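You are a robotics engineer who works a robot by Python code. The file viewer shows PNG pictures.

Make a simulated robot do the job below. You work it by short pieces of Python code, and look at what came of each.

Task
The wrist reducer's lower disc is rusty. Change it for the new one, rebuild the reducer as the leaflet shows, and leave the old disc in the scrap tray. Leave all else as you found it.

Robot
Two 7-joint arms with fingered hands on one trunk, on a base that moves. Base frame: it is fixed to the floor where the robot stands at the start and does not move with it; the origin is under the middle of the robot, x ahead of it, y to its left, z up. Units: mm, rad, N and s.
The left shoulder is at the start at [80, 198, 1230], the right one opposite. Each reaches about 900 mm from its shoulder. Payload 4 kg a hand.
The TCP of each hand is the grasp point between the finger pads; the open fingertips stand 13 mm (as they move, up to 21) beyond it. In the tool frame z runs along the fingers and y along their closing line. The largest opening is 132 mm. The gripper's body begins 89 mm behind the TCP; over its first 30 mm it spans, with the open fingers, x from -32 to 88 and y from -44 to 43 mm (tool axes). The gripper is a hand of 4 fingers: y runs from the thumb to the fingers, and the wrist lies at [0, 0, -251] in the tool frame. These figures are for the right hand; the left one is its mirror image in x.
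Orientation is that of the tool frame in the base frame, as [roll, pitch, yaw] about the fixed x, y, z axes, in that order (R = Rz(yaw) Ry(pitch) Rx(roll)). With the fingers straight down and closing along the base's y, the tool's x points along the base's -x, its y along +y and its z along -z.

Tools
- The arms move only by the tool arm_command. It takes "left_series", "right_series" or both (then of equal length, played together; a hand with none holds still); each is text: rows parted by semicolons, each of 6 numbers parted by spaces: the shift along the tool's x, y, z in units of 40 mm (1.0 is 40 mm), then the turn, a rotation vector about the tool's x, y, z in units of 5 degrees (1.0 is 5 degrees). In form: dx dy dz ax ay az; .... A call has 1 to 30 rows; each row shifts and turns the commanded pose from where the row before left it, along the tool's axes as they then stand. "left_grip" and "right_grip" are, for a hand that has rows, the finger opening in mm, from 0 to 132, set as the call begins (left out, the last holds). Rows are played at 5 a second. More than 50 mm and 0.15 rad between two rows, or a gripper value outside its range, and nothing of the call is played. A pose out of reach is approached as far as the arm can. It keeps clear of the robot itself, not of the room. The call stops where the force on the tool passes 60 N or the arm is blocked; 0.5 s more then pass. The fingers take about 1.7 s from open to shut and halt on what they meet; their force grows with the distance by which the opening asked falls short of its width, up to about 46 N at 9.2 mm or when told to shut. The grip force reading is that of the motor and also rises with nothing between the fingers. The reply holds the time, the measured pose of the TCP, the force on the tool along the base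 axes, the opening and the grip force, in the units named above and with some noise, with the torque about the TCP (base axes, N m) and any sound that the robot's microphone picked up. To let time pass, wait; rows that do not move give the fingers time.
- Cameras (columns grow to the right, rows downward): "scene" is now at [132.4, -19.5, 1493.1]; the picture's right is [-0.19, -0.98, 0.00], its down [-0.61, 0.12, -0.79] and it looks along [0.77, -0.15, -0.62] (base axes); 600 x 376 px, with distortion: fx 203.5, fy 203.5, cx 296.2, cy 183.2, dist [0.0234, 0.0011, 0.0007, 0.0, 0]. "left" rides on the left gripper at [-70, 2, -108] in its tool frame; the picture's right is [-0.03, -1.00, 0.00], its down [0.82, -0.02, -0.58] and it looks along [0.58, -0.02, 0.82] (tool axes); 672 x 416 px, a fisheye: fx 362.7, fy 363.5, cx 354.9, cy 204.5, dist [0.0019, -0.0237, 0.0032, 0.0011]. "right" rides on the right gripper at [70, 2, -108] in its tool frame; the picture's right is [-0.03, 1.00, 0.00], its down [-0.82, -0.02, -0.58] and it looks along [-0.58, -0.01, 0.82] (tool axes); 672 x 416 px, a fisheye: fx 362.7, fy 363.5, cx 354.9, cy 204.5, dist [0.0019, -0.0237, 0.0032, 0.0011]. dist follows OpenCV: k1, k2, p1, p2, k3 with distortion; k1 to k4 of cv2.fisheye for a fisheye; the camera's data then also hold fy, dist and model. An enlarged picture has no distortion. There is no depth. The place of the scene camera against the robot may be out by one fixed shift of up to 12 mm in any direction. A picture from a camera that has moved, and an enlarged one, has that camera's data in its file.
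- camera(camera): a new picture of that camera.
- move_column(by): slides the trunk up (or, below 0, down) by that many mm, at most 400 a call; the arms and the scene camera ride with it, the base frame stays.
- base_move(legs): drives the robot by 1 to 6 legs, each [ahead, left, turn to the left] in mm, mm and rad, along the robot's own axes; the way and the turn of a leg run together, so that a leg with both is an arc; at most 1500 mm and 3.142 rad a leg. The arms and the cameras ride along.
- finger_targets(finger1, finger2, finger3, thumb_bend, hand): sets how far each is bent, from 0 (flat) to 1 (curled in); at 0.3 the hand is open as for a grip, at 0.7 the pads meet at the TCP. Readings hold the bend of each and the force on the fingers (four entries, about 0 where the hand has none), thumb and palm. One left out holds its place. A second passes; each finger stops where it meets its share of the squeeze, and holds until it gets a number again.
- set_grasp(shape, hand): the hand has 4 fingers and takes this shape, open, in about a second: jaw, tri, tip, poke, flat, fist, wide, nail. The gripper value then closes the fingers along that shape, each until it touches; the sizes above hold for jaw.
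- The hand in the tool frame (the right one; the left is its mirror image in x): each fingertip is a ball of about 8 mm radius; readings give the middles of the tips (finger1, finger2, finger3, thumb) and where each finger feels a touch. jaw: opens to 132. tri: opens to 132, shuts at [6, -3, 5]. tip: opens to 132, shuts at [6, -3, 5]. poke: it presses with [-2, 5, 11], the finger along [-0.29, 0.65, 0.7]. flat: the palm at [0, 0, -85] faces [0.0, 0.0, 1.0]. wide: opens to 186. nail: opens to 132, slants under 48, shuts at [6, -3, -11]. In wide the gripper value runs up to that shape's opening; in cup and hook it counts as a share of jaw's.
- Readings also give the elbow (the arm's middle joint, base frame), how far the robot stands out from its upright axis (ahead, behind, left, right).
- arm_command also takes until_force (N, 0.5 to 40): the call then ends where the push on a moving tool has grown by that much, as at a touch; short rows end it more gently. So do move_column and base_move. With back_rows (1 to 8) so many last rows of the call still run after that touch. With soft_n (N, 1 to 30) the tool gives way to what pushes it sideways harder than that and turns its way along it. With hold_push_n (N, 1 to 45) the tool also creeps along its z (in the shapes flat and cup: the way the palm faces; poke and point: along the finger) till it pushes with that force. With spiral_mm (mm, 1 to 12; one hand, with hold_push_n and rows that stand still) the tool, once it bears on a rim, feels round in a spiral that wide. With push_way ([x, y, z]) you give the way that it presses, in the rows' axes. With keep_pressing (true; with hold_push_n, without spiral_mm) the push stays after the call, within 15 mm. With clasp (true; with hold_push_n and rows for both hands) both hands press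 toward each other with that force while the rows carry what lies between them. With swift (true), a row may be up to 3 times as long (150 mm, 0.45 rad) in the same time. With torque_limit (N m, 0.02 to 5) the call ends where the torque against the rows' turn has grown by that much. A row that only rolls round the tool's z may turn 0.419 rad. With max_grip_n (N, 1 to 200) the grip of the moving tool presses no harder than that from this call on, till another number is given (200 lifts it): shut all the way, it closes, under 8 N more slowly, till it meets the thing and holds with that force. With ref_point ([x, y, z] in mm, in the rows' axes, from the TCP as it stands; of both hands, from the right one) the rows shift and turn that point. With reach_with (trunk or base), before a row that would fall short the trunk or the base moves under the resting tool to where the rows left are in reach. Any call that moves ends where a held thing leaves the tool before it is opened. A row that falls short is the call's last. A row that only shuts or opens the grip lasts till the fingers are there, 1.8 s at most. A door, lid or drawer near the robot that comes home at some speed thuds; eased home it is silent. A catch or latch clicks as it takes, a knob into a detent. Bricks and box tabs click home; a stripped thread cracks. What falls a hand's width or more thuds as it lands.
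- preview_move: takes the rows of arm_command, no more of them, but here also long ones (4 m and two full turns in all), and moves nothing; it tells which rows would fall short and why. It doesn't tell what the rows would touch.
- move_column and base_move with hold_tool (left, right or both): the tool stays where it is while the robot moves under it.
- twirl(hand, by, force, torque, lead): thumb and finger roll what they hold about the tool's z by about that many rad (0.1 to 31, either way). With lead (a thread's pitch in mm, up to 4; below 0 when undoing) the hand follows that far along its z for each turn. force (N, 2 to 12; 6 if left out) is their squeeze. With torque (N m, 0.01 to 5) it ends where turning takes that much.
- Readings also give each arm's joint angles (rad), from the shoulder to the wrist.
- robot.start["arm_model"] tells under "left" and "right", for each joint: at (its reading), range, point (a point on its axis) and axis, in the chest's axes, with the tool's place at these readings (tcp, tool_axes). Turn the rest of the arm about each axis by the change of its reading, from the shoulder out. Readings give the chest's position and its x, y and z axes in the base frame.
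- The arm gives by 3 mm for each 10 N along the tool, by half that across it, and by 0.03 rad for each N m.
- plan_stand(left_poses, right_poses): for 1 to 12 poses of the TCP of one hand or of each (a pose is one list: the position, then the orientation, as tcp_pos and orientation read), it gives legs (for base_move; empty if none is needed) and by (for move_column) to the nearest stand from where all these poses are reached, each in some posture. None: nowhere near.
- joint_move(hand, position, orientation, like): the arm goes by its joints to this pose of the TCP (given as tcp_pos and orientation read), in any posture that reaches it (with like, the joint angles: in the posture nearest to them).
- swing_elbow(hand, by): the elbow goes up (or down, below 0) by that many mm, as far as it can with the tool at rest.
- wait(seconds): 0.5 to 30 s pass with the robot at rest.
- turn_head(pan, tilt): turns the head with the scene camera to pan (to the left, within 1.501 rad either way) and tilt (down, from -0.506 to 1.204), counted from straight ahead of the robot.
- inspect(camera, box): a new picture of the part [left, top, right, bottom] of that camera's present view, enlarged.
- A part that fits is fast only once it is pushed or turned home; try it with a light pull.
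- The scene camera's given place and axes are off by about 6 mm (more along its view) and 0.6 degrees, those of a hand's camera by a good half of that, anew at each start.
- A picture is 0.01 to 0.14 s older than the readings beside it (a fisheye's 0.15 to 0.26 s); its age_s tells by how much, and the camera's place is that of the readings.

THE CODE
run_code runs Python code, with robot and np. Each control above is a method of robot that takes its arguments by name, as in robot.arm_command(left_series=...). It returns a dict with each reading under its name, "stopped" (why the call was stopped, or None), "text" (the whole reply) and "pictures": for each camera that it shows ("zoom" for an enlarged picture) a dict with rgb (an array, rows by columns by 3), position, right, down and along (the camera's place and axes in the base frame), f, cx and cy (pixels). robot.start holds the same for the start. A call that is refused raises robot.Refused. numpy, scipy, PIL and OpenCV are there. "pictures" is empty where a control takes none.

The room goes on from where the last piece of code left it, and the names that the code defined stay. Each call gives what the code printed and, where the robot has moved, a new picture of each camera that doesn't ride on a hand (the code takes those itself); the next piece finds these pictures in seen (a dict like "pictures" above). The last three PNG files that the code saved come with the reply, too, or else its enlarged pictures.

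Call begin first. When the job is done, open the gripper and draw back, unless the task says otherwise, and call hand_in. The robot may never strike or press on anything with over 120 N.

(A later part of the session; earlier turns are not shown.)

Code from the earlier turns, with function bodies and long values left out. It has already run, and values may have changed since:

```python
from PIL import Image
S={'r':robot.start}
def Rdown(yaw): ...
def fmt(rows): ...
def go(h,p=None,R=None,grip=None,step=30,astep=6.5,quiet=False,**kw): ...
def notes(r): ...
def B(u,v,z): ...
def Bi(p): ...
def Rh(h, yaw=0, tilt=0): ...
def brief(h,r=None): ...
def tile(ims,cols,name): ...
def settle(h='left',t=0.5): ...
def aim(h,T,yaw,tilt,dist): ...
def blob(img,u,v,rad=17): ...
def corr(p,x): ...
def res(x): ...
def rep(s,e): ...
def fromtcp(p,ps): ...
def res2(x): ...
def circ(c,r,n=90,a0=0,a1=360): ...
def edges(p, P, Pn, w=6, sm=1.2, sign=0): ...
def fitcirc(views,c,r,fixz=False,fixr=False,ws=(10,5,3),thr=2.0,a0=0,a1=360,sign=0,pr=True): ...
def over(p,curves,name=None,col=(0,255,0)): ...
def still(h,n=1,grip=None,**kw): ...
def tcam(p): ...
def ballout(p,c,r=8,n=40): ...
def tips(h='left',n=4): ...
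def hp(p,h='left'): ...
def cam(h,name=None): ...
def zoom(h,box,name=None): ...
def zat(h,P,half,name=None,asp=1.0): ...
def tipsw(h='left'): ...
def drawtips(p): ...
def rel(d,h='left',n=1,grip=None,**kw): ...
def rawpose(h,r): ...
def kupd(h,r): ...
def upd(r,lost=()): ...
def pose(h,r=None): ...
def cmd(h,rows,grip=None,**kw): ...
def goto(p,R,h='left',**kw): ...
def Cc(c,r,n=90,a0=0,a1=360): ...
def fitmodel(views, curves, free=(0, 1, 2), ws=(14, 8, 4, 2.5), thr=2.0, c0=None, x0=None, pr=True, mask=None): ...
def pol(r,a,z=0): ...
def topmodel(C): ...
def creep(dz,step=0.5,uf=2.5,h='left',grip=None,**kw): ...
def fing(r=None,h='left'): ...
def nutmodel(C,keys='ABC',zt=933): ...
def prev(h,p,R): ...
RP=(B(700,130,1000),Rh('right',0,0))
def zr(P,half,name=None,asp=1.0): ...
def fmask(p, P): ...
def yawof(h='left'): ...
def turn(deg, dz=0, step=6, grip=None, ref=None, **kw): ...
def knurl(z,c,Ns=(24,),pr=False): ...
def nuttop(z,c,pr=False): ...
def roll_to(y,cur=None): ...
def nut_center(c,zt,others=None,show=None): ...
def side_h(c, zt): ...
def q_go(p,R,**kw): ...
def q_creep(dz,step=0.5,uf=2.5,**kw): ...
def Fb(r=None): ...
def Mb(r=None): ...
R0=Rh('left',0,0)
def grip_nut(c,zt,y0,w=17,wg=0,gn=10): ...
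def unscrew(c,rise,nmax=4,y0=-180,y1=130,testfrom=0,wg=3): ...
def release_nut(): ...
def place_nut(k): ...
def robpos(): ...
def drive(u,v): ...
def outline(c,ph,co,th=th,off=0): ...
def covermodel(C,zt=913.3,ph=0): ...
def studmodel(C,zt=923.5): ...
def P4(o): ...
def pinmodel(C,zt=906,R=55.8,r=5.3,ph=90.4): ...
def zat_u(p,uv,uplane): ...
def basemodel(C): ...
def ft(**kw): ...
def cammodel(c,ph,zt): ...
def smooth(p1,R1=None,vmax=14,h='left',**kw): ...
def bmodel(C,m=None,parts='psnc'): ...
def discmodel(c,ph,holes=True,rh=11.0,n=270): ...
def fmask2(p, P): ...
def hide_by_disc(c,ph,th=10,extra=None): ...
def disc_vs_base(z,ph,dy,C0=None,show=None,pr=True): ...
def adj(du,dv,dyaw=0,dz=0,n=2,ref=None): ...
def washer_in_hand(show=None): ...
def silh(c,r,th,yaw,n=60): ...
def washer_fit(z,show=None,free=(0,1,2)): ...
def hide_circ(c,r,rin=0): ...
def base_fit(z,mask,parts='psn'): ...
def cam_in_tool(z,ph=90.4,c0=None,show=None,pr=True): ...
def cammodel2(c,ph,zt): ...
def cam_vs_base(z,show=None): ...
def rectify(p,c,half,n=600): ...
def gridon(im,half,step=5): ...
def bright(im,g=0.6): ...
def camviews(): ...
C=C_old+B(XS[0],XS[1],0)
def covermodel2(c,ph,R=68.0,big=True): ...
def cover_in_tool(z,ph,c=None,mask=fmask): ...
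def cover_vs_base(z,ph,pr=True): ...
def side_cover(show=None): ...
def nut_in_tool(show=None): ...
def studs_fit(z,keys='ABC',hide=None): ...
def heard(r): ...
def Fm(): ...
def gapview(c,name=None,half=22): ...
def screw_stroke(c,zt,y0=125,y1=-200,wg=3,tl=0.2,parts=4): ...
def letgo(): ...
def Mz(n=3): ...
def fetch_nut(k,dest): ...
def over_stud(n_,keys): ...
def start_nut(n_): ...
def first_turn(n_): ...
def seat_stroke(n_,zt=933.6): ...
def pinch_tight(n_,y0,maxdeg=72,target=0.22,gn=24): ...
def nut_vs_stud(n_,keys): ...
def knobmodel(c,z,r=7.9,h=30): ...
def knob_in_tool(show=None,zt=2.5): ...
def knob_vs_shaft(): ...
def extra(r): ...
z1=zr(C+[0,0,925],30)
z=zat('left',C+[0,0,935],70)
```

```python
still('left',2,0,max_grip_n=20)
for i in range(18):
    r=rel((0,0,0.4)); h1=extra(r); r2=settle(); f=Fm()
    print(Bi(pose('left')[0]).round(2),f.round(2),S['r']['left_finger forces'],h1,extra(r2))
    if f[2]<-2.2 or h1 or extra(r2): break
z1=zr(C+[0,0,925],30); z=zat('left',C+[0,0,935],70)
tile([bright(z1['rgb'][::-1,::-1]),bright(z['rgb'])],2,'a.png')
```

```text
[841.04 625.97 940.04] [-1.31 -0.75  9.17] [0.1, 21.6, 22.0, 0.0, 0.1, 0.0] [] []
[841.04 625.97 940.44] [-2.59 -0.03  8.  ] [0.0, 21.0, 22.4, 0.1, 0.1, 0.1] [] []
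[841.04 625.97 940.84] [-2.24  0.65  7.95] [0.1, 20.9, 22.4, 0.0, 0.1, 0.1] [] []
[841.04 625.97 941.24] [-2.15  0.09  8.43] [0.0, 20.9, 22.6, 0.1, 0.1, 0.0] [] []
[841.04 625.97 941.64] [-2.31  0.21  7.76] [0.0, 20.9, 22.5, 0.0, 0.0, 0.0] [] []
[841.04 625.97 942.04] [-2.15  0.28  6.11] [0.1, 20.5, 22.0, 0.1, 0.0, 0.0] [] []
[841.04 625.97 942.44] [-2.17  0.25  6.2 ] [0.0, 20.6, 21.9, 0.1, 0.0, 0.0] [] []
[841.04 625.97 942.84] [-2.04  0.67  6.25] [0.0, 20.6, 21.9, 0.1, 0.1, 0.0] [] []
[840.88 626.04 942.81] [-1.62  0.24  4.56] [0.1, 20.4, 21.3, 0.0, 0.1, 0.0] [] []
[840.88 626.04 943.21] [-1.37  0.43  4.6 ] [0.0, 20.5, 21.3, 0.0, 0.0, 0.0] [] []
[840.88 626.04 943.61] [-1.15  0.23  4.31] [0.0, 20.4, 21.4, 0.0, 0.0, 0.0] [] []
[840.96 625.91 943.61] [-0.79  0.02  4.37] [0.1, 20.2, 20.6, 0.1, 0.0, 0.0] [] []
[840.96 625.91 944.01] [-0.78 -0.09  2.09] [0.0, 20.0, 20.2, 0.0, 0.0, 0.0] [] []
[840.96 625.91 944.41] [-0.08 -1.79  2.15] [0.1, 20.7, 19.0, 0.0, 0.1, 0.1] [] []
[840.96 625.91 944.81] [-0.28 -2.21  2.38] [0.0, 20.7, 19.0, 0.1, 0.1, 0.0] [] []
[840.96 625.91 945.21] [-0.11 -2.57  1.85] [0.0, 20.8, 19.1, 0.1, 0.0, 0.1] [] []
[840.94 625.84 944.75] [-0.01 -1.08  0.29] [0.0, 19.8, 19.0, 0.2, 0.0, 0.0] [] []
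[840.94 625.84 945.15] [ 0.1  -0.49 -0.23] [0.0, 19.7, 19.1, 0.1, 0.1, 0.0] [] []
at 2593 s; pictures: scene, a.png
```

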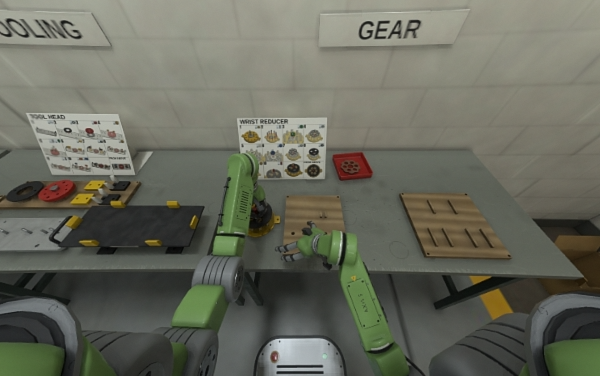

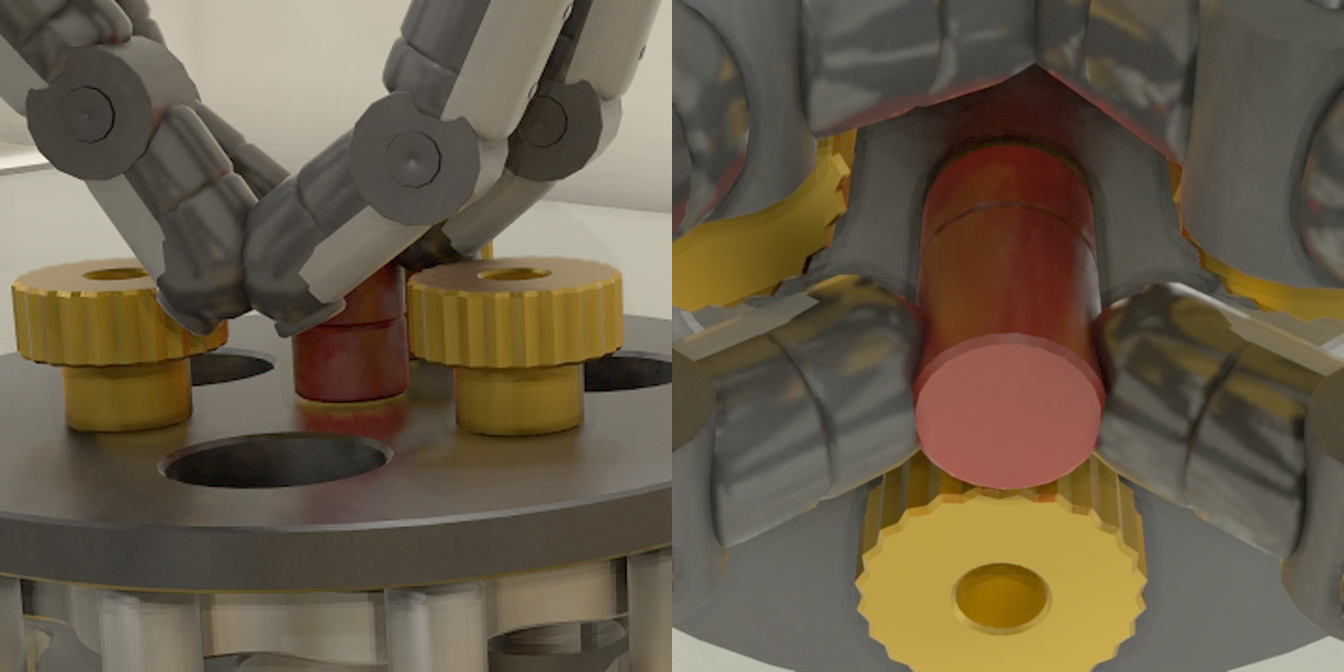

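```python
for i in range(8):
    r=rel((0,0,0.4)); h1=extra(r); r2=settle(); f=Fm()
    print(Bi(pose('left')[0]).round(2),f.round(2),S['r']['left_finger forces'],h1,extra(r2))
    if f[2]<-2.2 or h1 or extra(r2): break
z1=zr(C+[0,0,925],30); z=zat('left',C+[0,0,935],70)
tile([bright(z1['rgb'][::-1,::-1]),bright(z['rgb'])],2,'a.png')
```

```text
[841.14 625.96 944.77] [-0.22 -0.68 -2.2 ] [0.0, 18.8, 18.3, 0.0, 0.1, 0.0] [] []
[841.14 625.96 945.17] [-0.28 -0.61 -2.56] [0.1, 18.6, 18.3, 0.0, 0.0, 0.1] [] []
at 2595 s; pictures: scene, a.png
```

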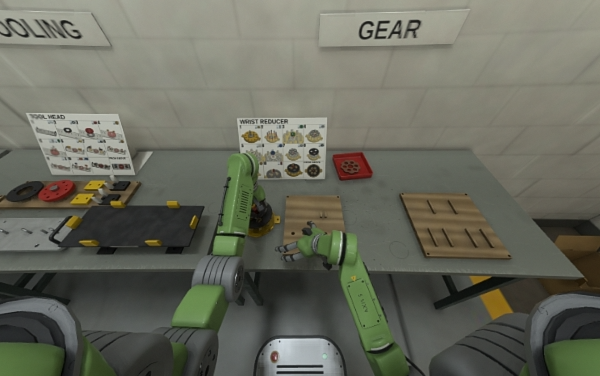

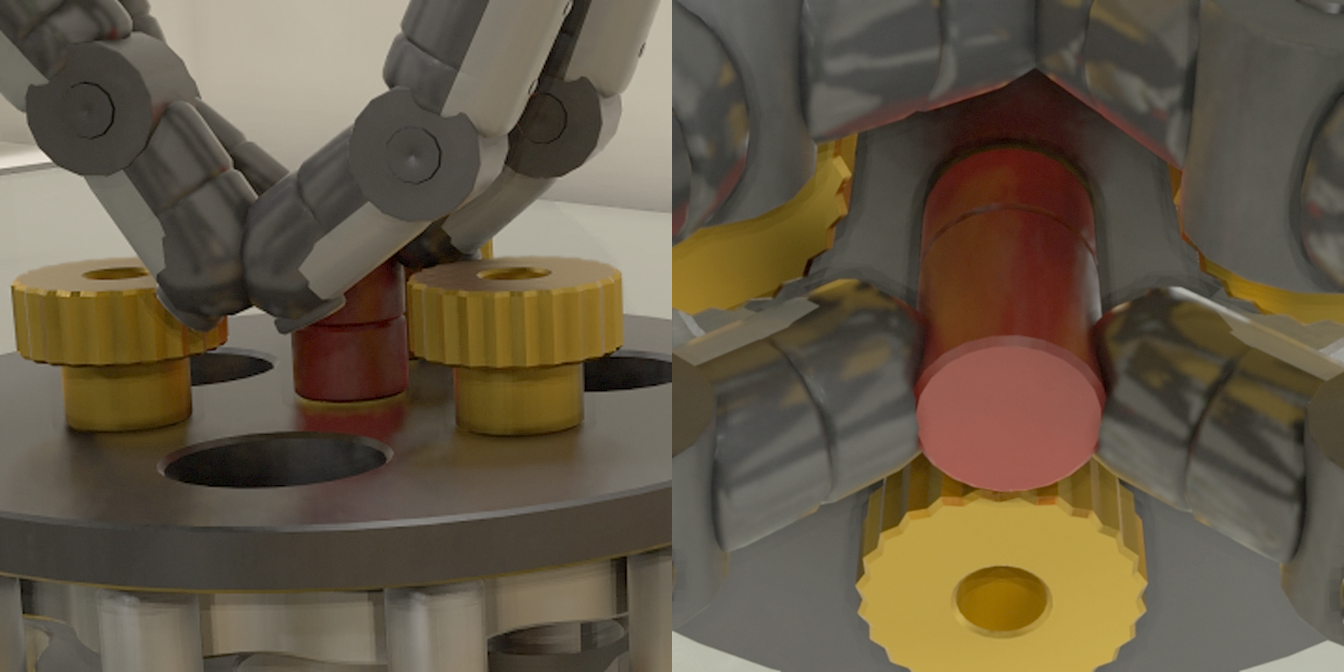

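```python
rel((0,0,-0.8),n=2); settle(); print(Fm())
r=still('left',3,21); print(extra(r)); settle(); fing(); print(Fm())
r=q_creep(18,1,4); print(bool(r['stopped']),extra(r)); 
rel((0,0,24),n=3); settle()
goto(C+B(25,0,1000),R0,grip=100); S['yaw']=0
z=zat('left',C+[0,0,925],130)
M=[Cc(C+[0,0,943.7],7.2,40)]+nutmodel(C)+[Cc(C+[0,0,912.8],68,180)]
x,cv=fitmodel(z,M,free=(0,1,2,3),c0=C,mask=fmask,ws=(10,6,4,3),thr=1.2)
z1=zr(C+[0,0,905],80)
tile([bright(z1['rgb'][::-1,::-1]),bright(z['rgb'])],2,'a.png')
```

```text
[-1.559 -0.315 -0.89 ]
[]
  tips [[-18.2, 17.9, 4.8], [18.3, 18.2, 5.6], [18.4, -18.0, 5.0], [-19.5, -17.7, 4.4]] ff [0.1, 2.2, 2.3, 0.1, 0.0, 0.0] ['left_touch: [-, [13.5, 22.7, 11.3], [14.3, -23.0, 11.2], -]']
[2.119 1.983 2.51 ]
False []
left uvz [ 880.947  633.857 1000.242] yaw 0.0 z [-0.     0.001 -1.   ] F [-0.412  0.021  0.2  ] M [ 0.025 -0.026  0.01 ] w 98.9 gf 0.1 stop None
    ['stops so far: 1']
fit [ 0.9  -0.01 -1.04  0.06  0.    0.  ] n 344 of 460 med 0.51
at 2606 s; pictures: scene, a.png
```

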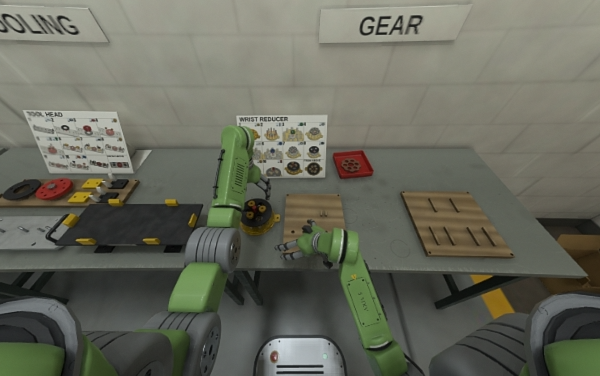

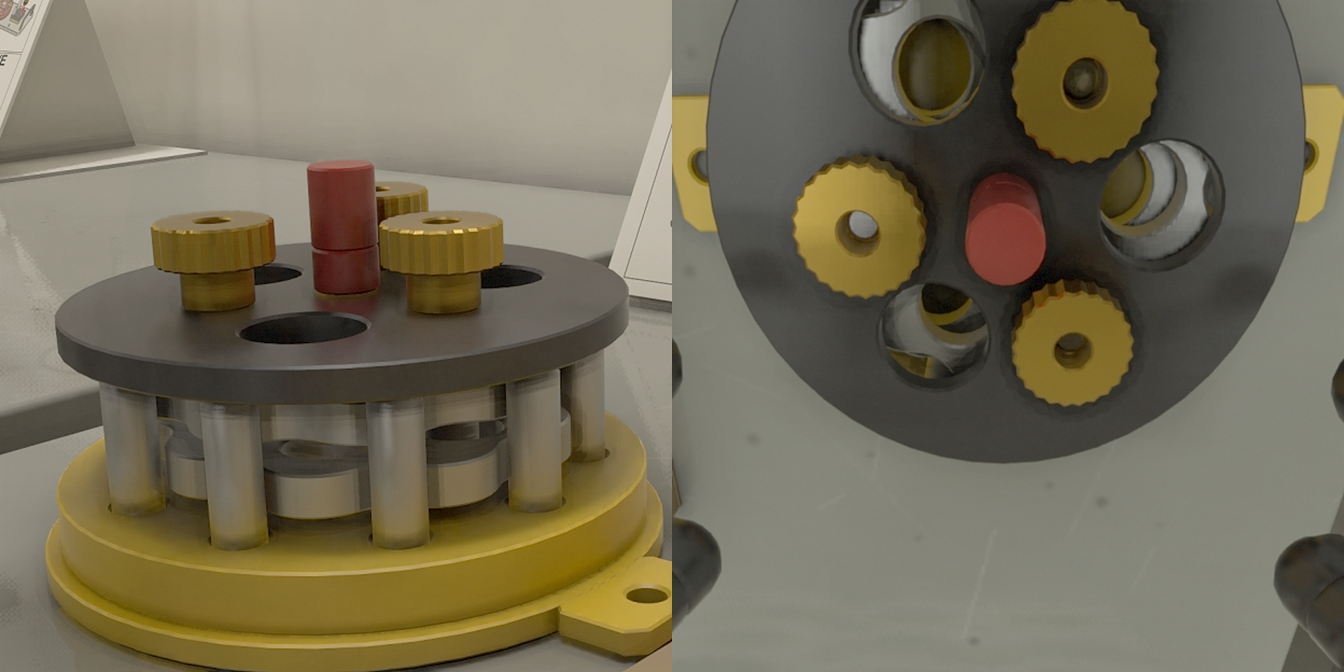

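```python
r=go('right',RP[0]+B(0,10,20),RP[1],step=14,astep=3.5)
goto(C+B(-20,40,1060),R0,grip=132,step=20)
goto(B(740,790,1080),R0,step=20)
sc=cam('scene')
za=zoom('scene',[228,105,335,182]); zb=zoom('scene',[230,140,390,262]); zt_=zoom('scene',[325,140,385,188])
Image.fromarray(za['rgb']).resize((1200,int(1200*za['rgb'].shape[0]/za['rgb'].shape[1])),Image.LANCZOS).save('b.png')
tile([zb['rgb'],zt_['rgb'],robot.start['pictures']['scene']['rgb'],sc['rgb']],2,'a.png')
```

```text
right uvz [ 700.315  140.28  1018.121] yaw -0.1 z [ 0.009  0.004 -1.   ] F [-0.237 -0.352 -0.9  ] M [0.014 0.033 0.02 ] w 131.8 gf 0.1 stop None
    ['stops so far: 1']
left uvz [ 836.167  674.189 1059.408] yaw 0.1 z [-0.     0.001 -1.   ] F [-0.529  0.1   -0.3  ] M [-0.01  -0.002  0.   ] w 131.9 gf 0.1 stop None
    ['stops so far: 1']
left uvz [ 762.312  763.191 1074.419] yaw 0.1 z [-0.001 -0.001 -1.   ] F [-0.196 -0.038 -0.2  ] M [-0.002  0.01  -0.01 ] w 131.9 gf 0.0 stop None
    ['left hand out of reach, approached as far as the arm can: row 7 (row 7: joint 3, 6 at its end (1 is at the shoulder); short by 16.0 mm and 0.0 rad)', 'stops so far: 1']
left uvz [ 762.165  763.057 1074.559] yaw 0.1 z [-0.001 -0.    -1.   ] F [-0.273  0.354 -0.4  ] M [-0.01  -0.002  0.02 ] w 131.9 gf 0.1 stop None
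    ['stops so far: 1']
at 2615 s; pictures: scene, b.png, a.png
```

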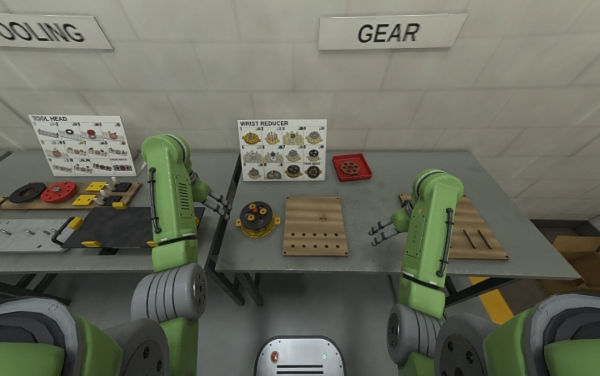

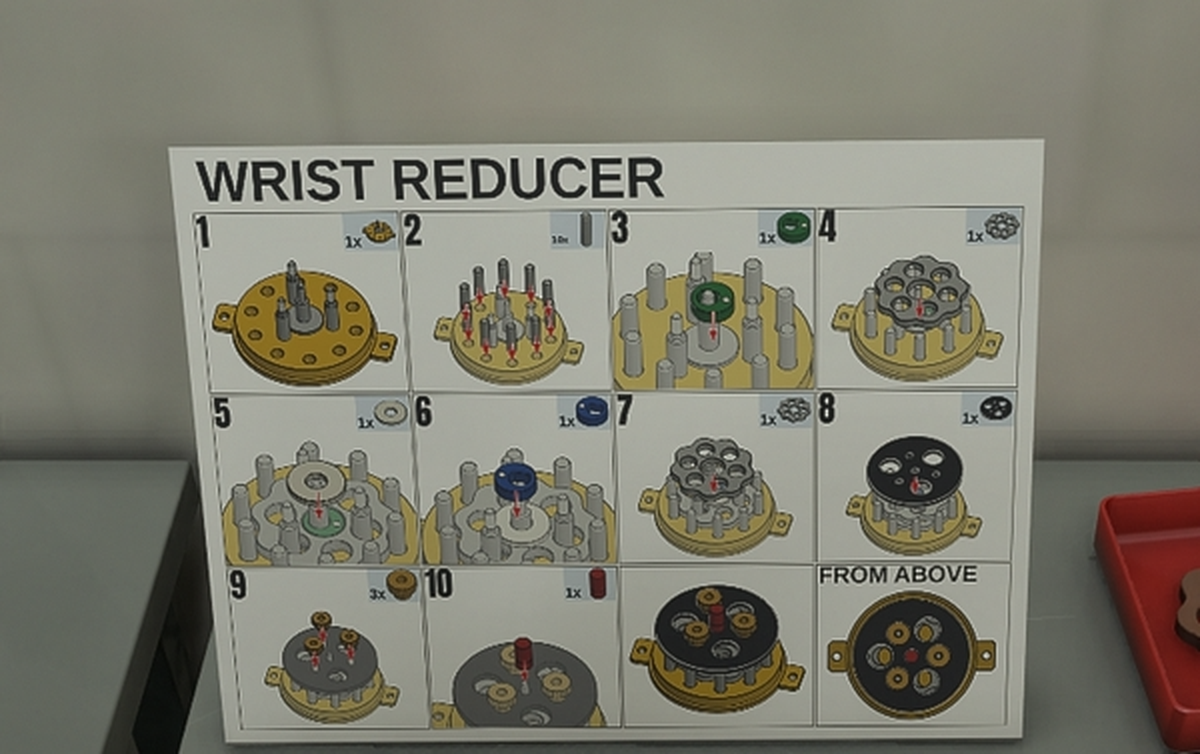

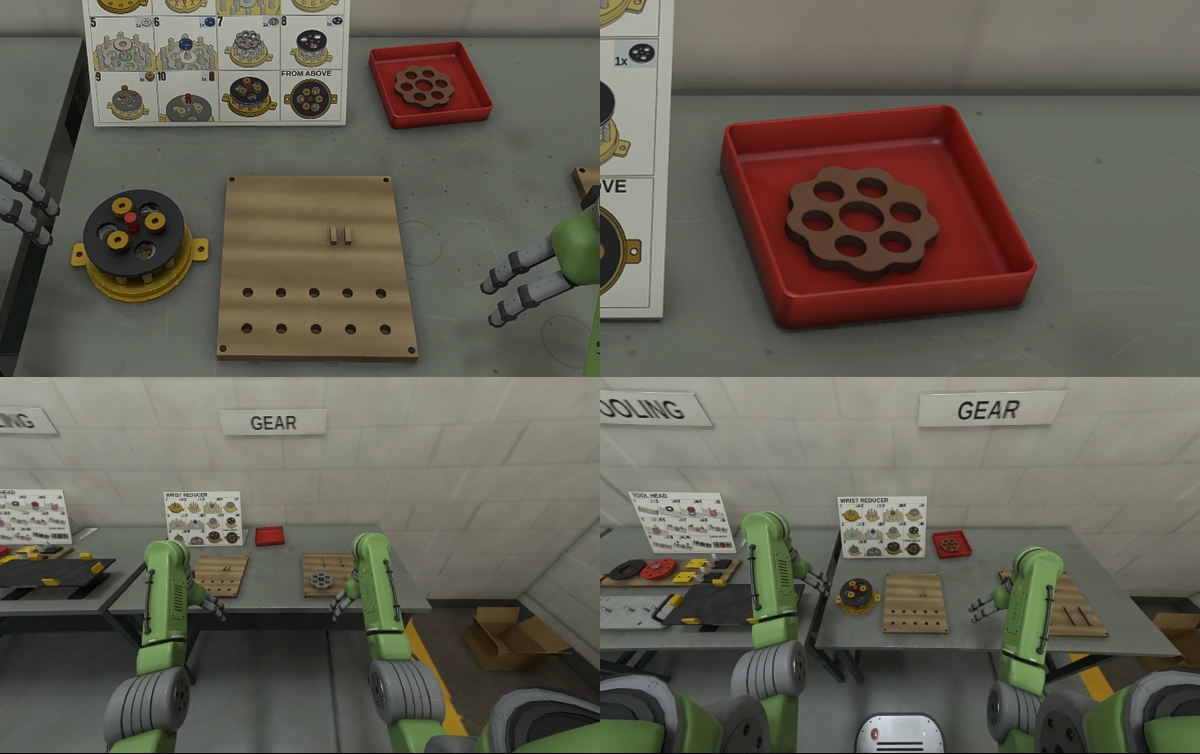

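```python
r=upd(robot.base_move(legs=[[-200,0,0]])); print(r['stopped'],extra(r))
r=upd(robot.wait(seconds=3)); print(extra(r),r['left_width'],r['right_width'],r['left_finger forces'],r['right_finger forces'])
z=zat('scene',C+[0,0,905],36,'a.png',asp=0.63)
```

```text
None []
[] 131.9 131.8 [0.0, 0.0, 0.0, 0.1, 0.1, 0.0] [0.0, 0.0, 0.0, 0.1, 0.0, 0.1]
at 2620 s; pictures: scene, a.png
```

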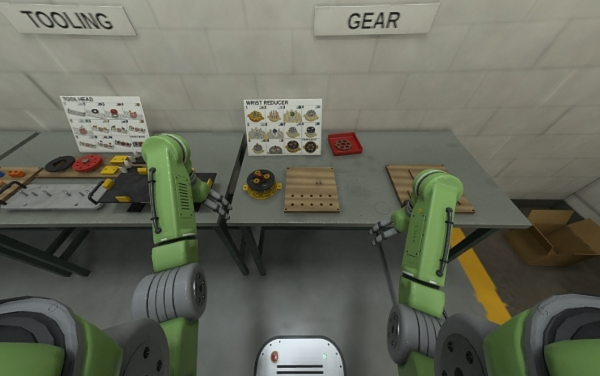

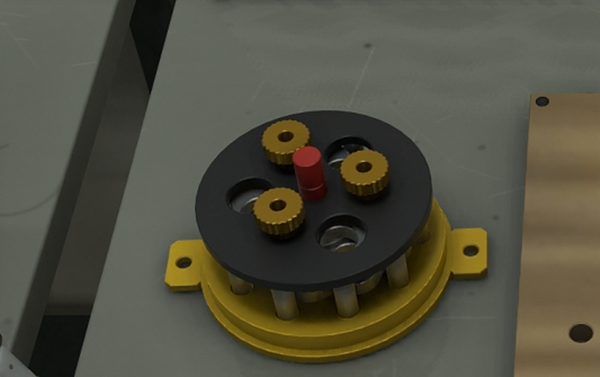

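Request:
hand_in()

```text
Handed in.
```

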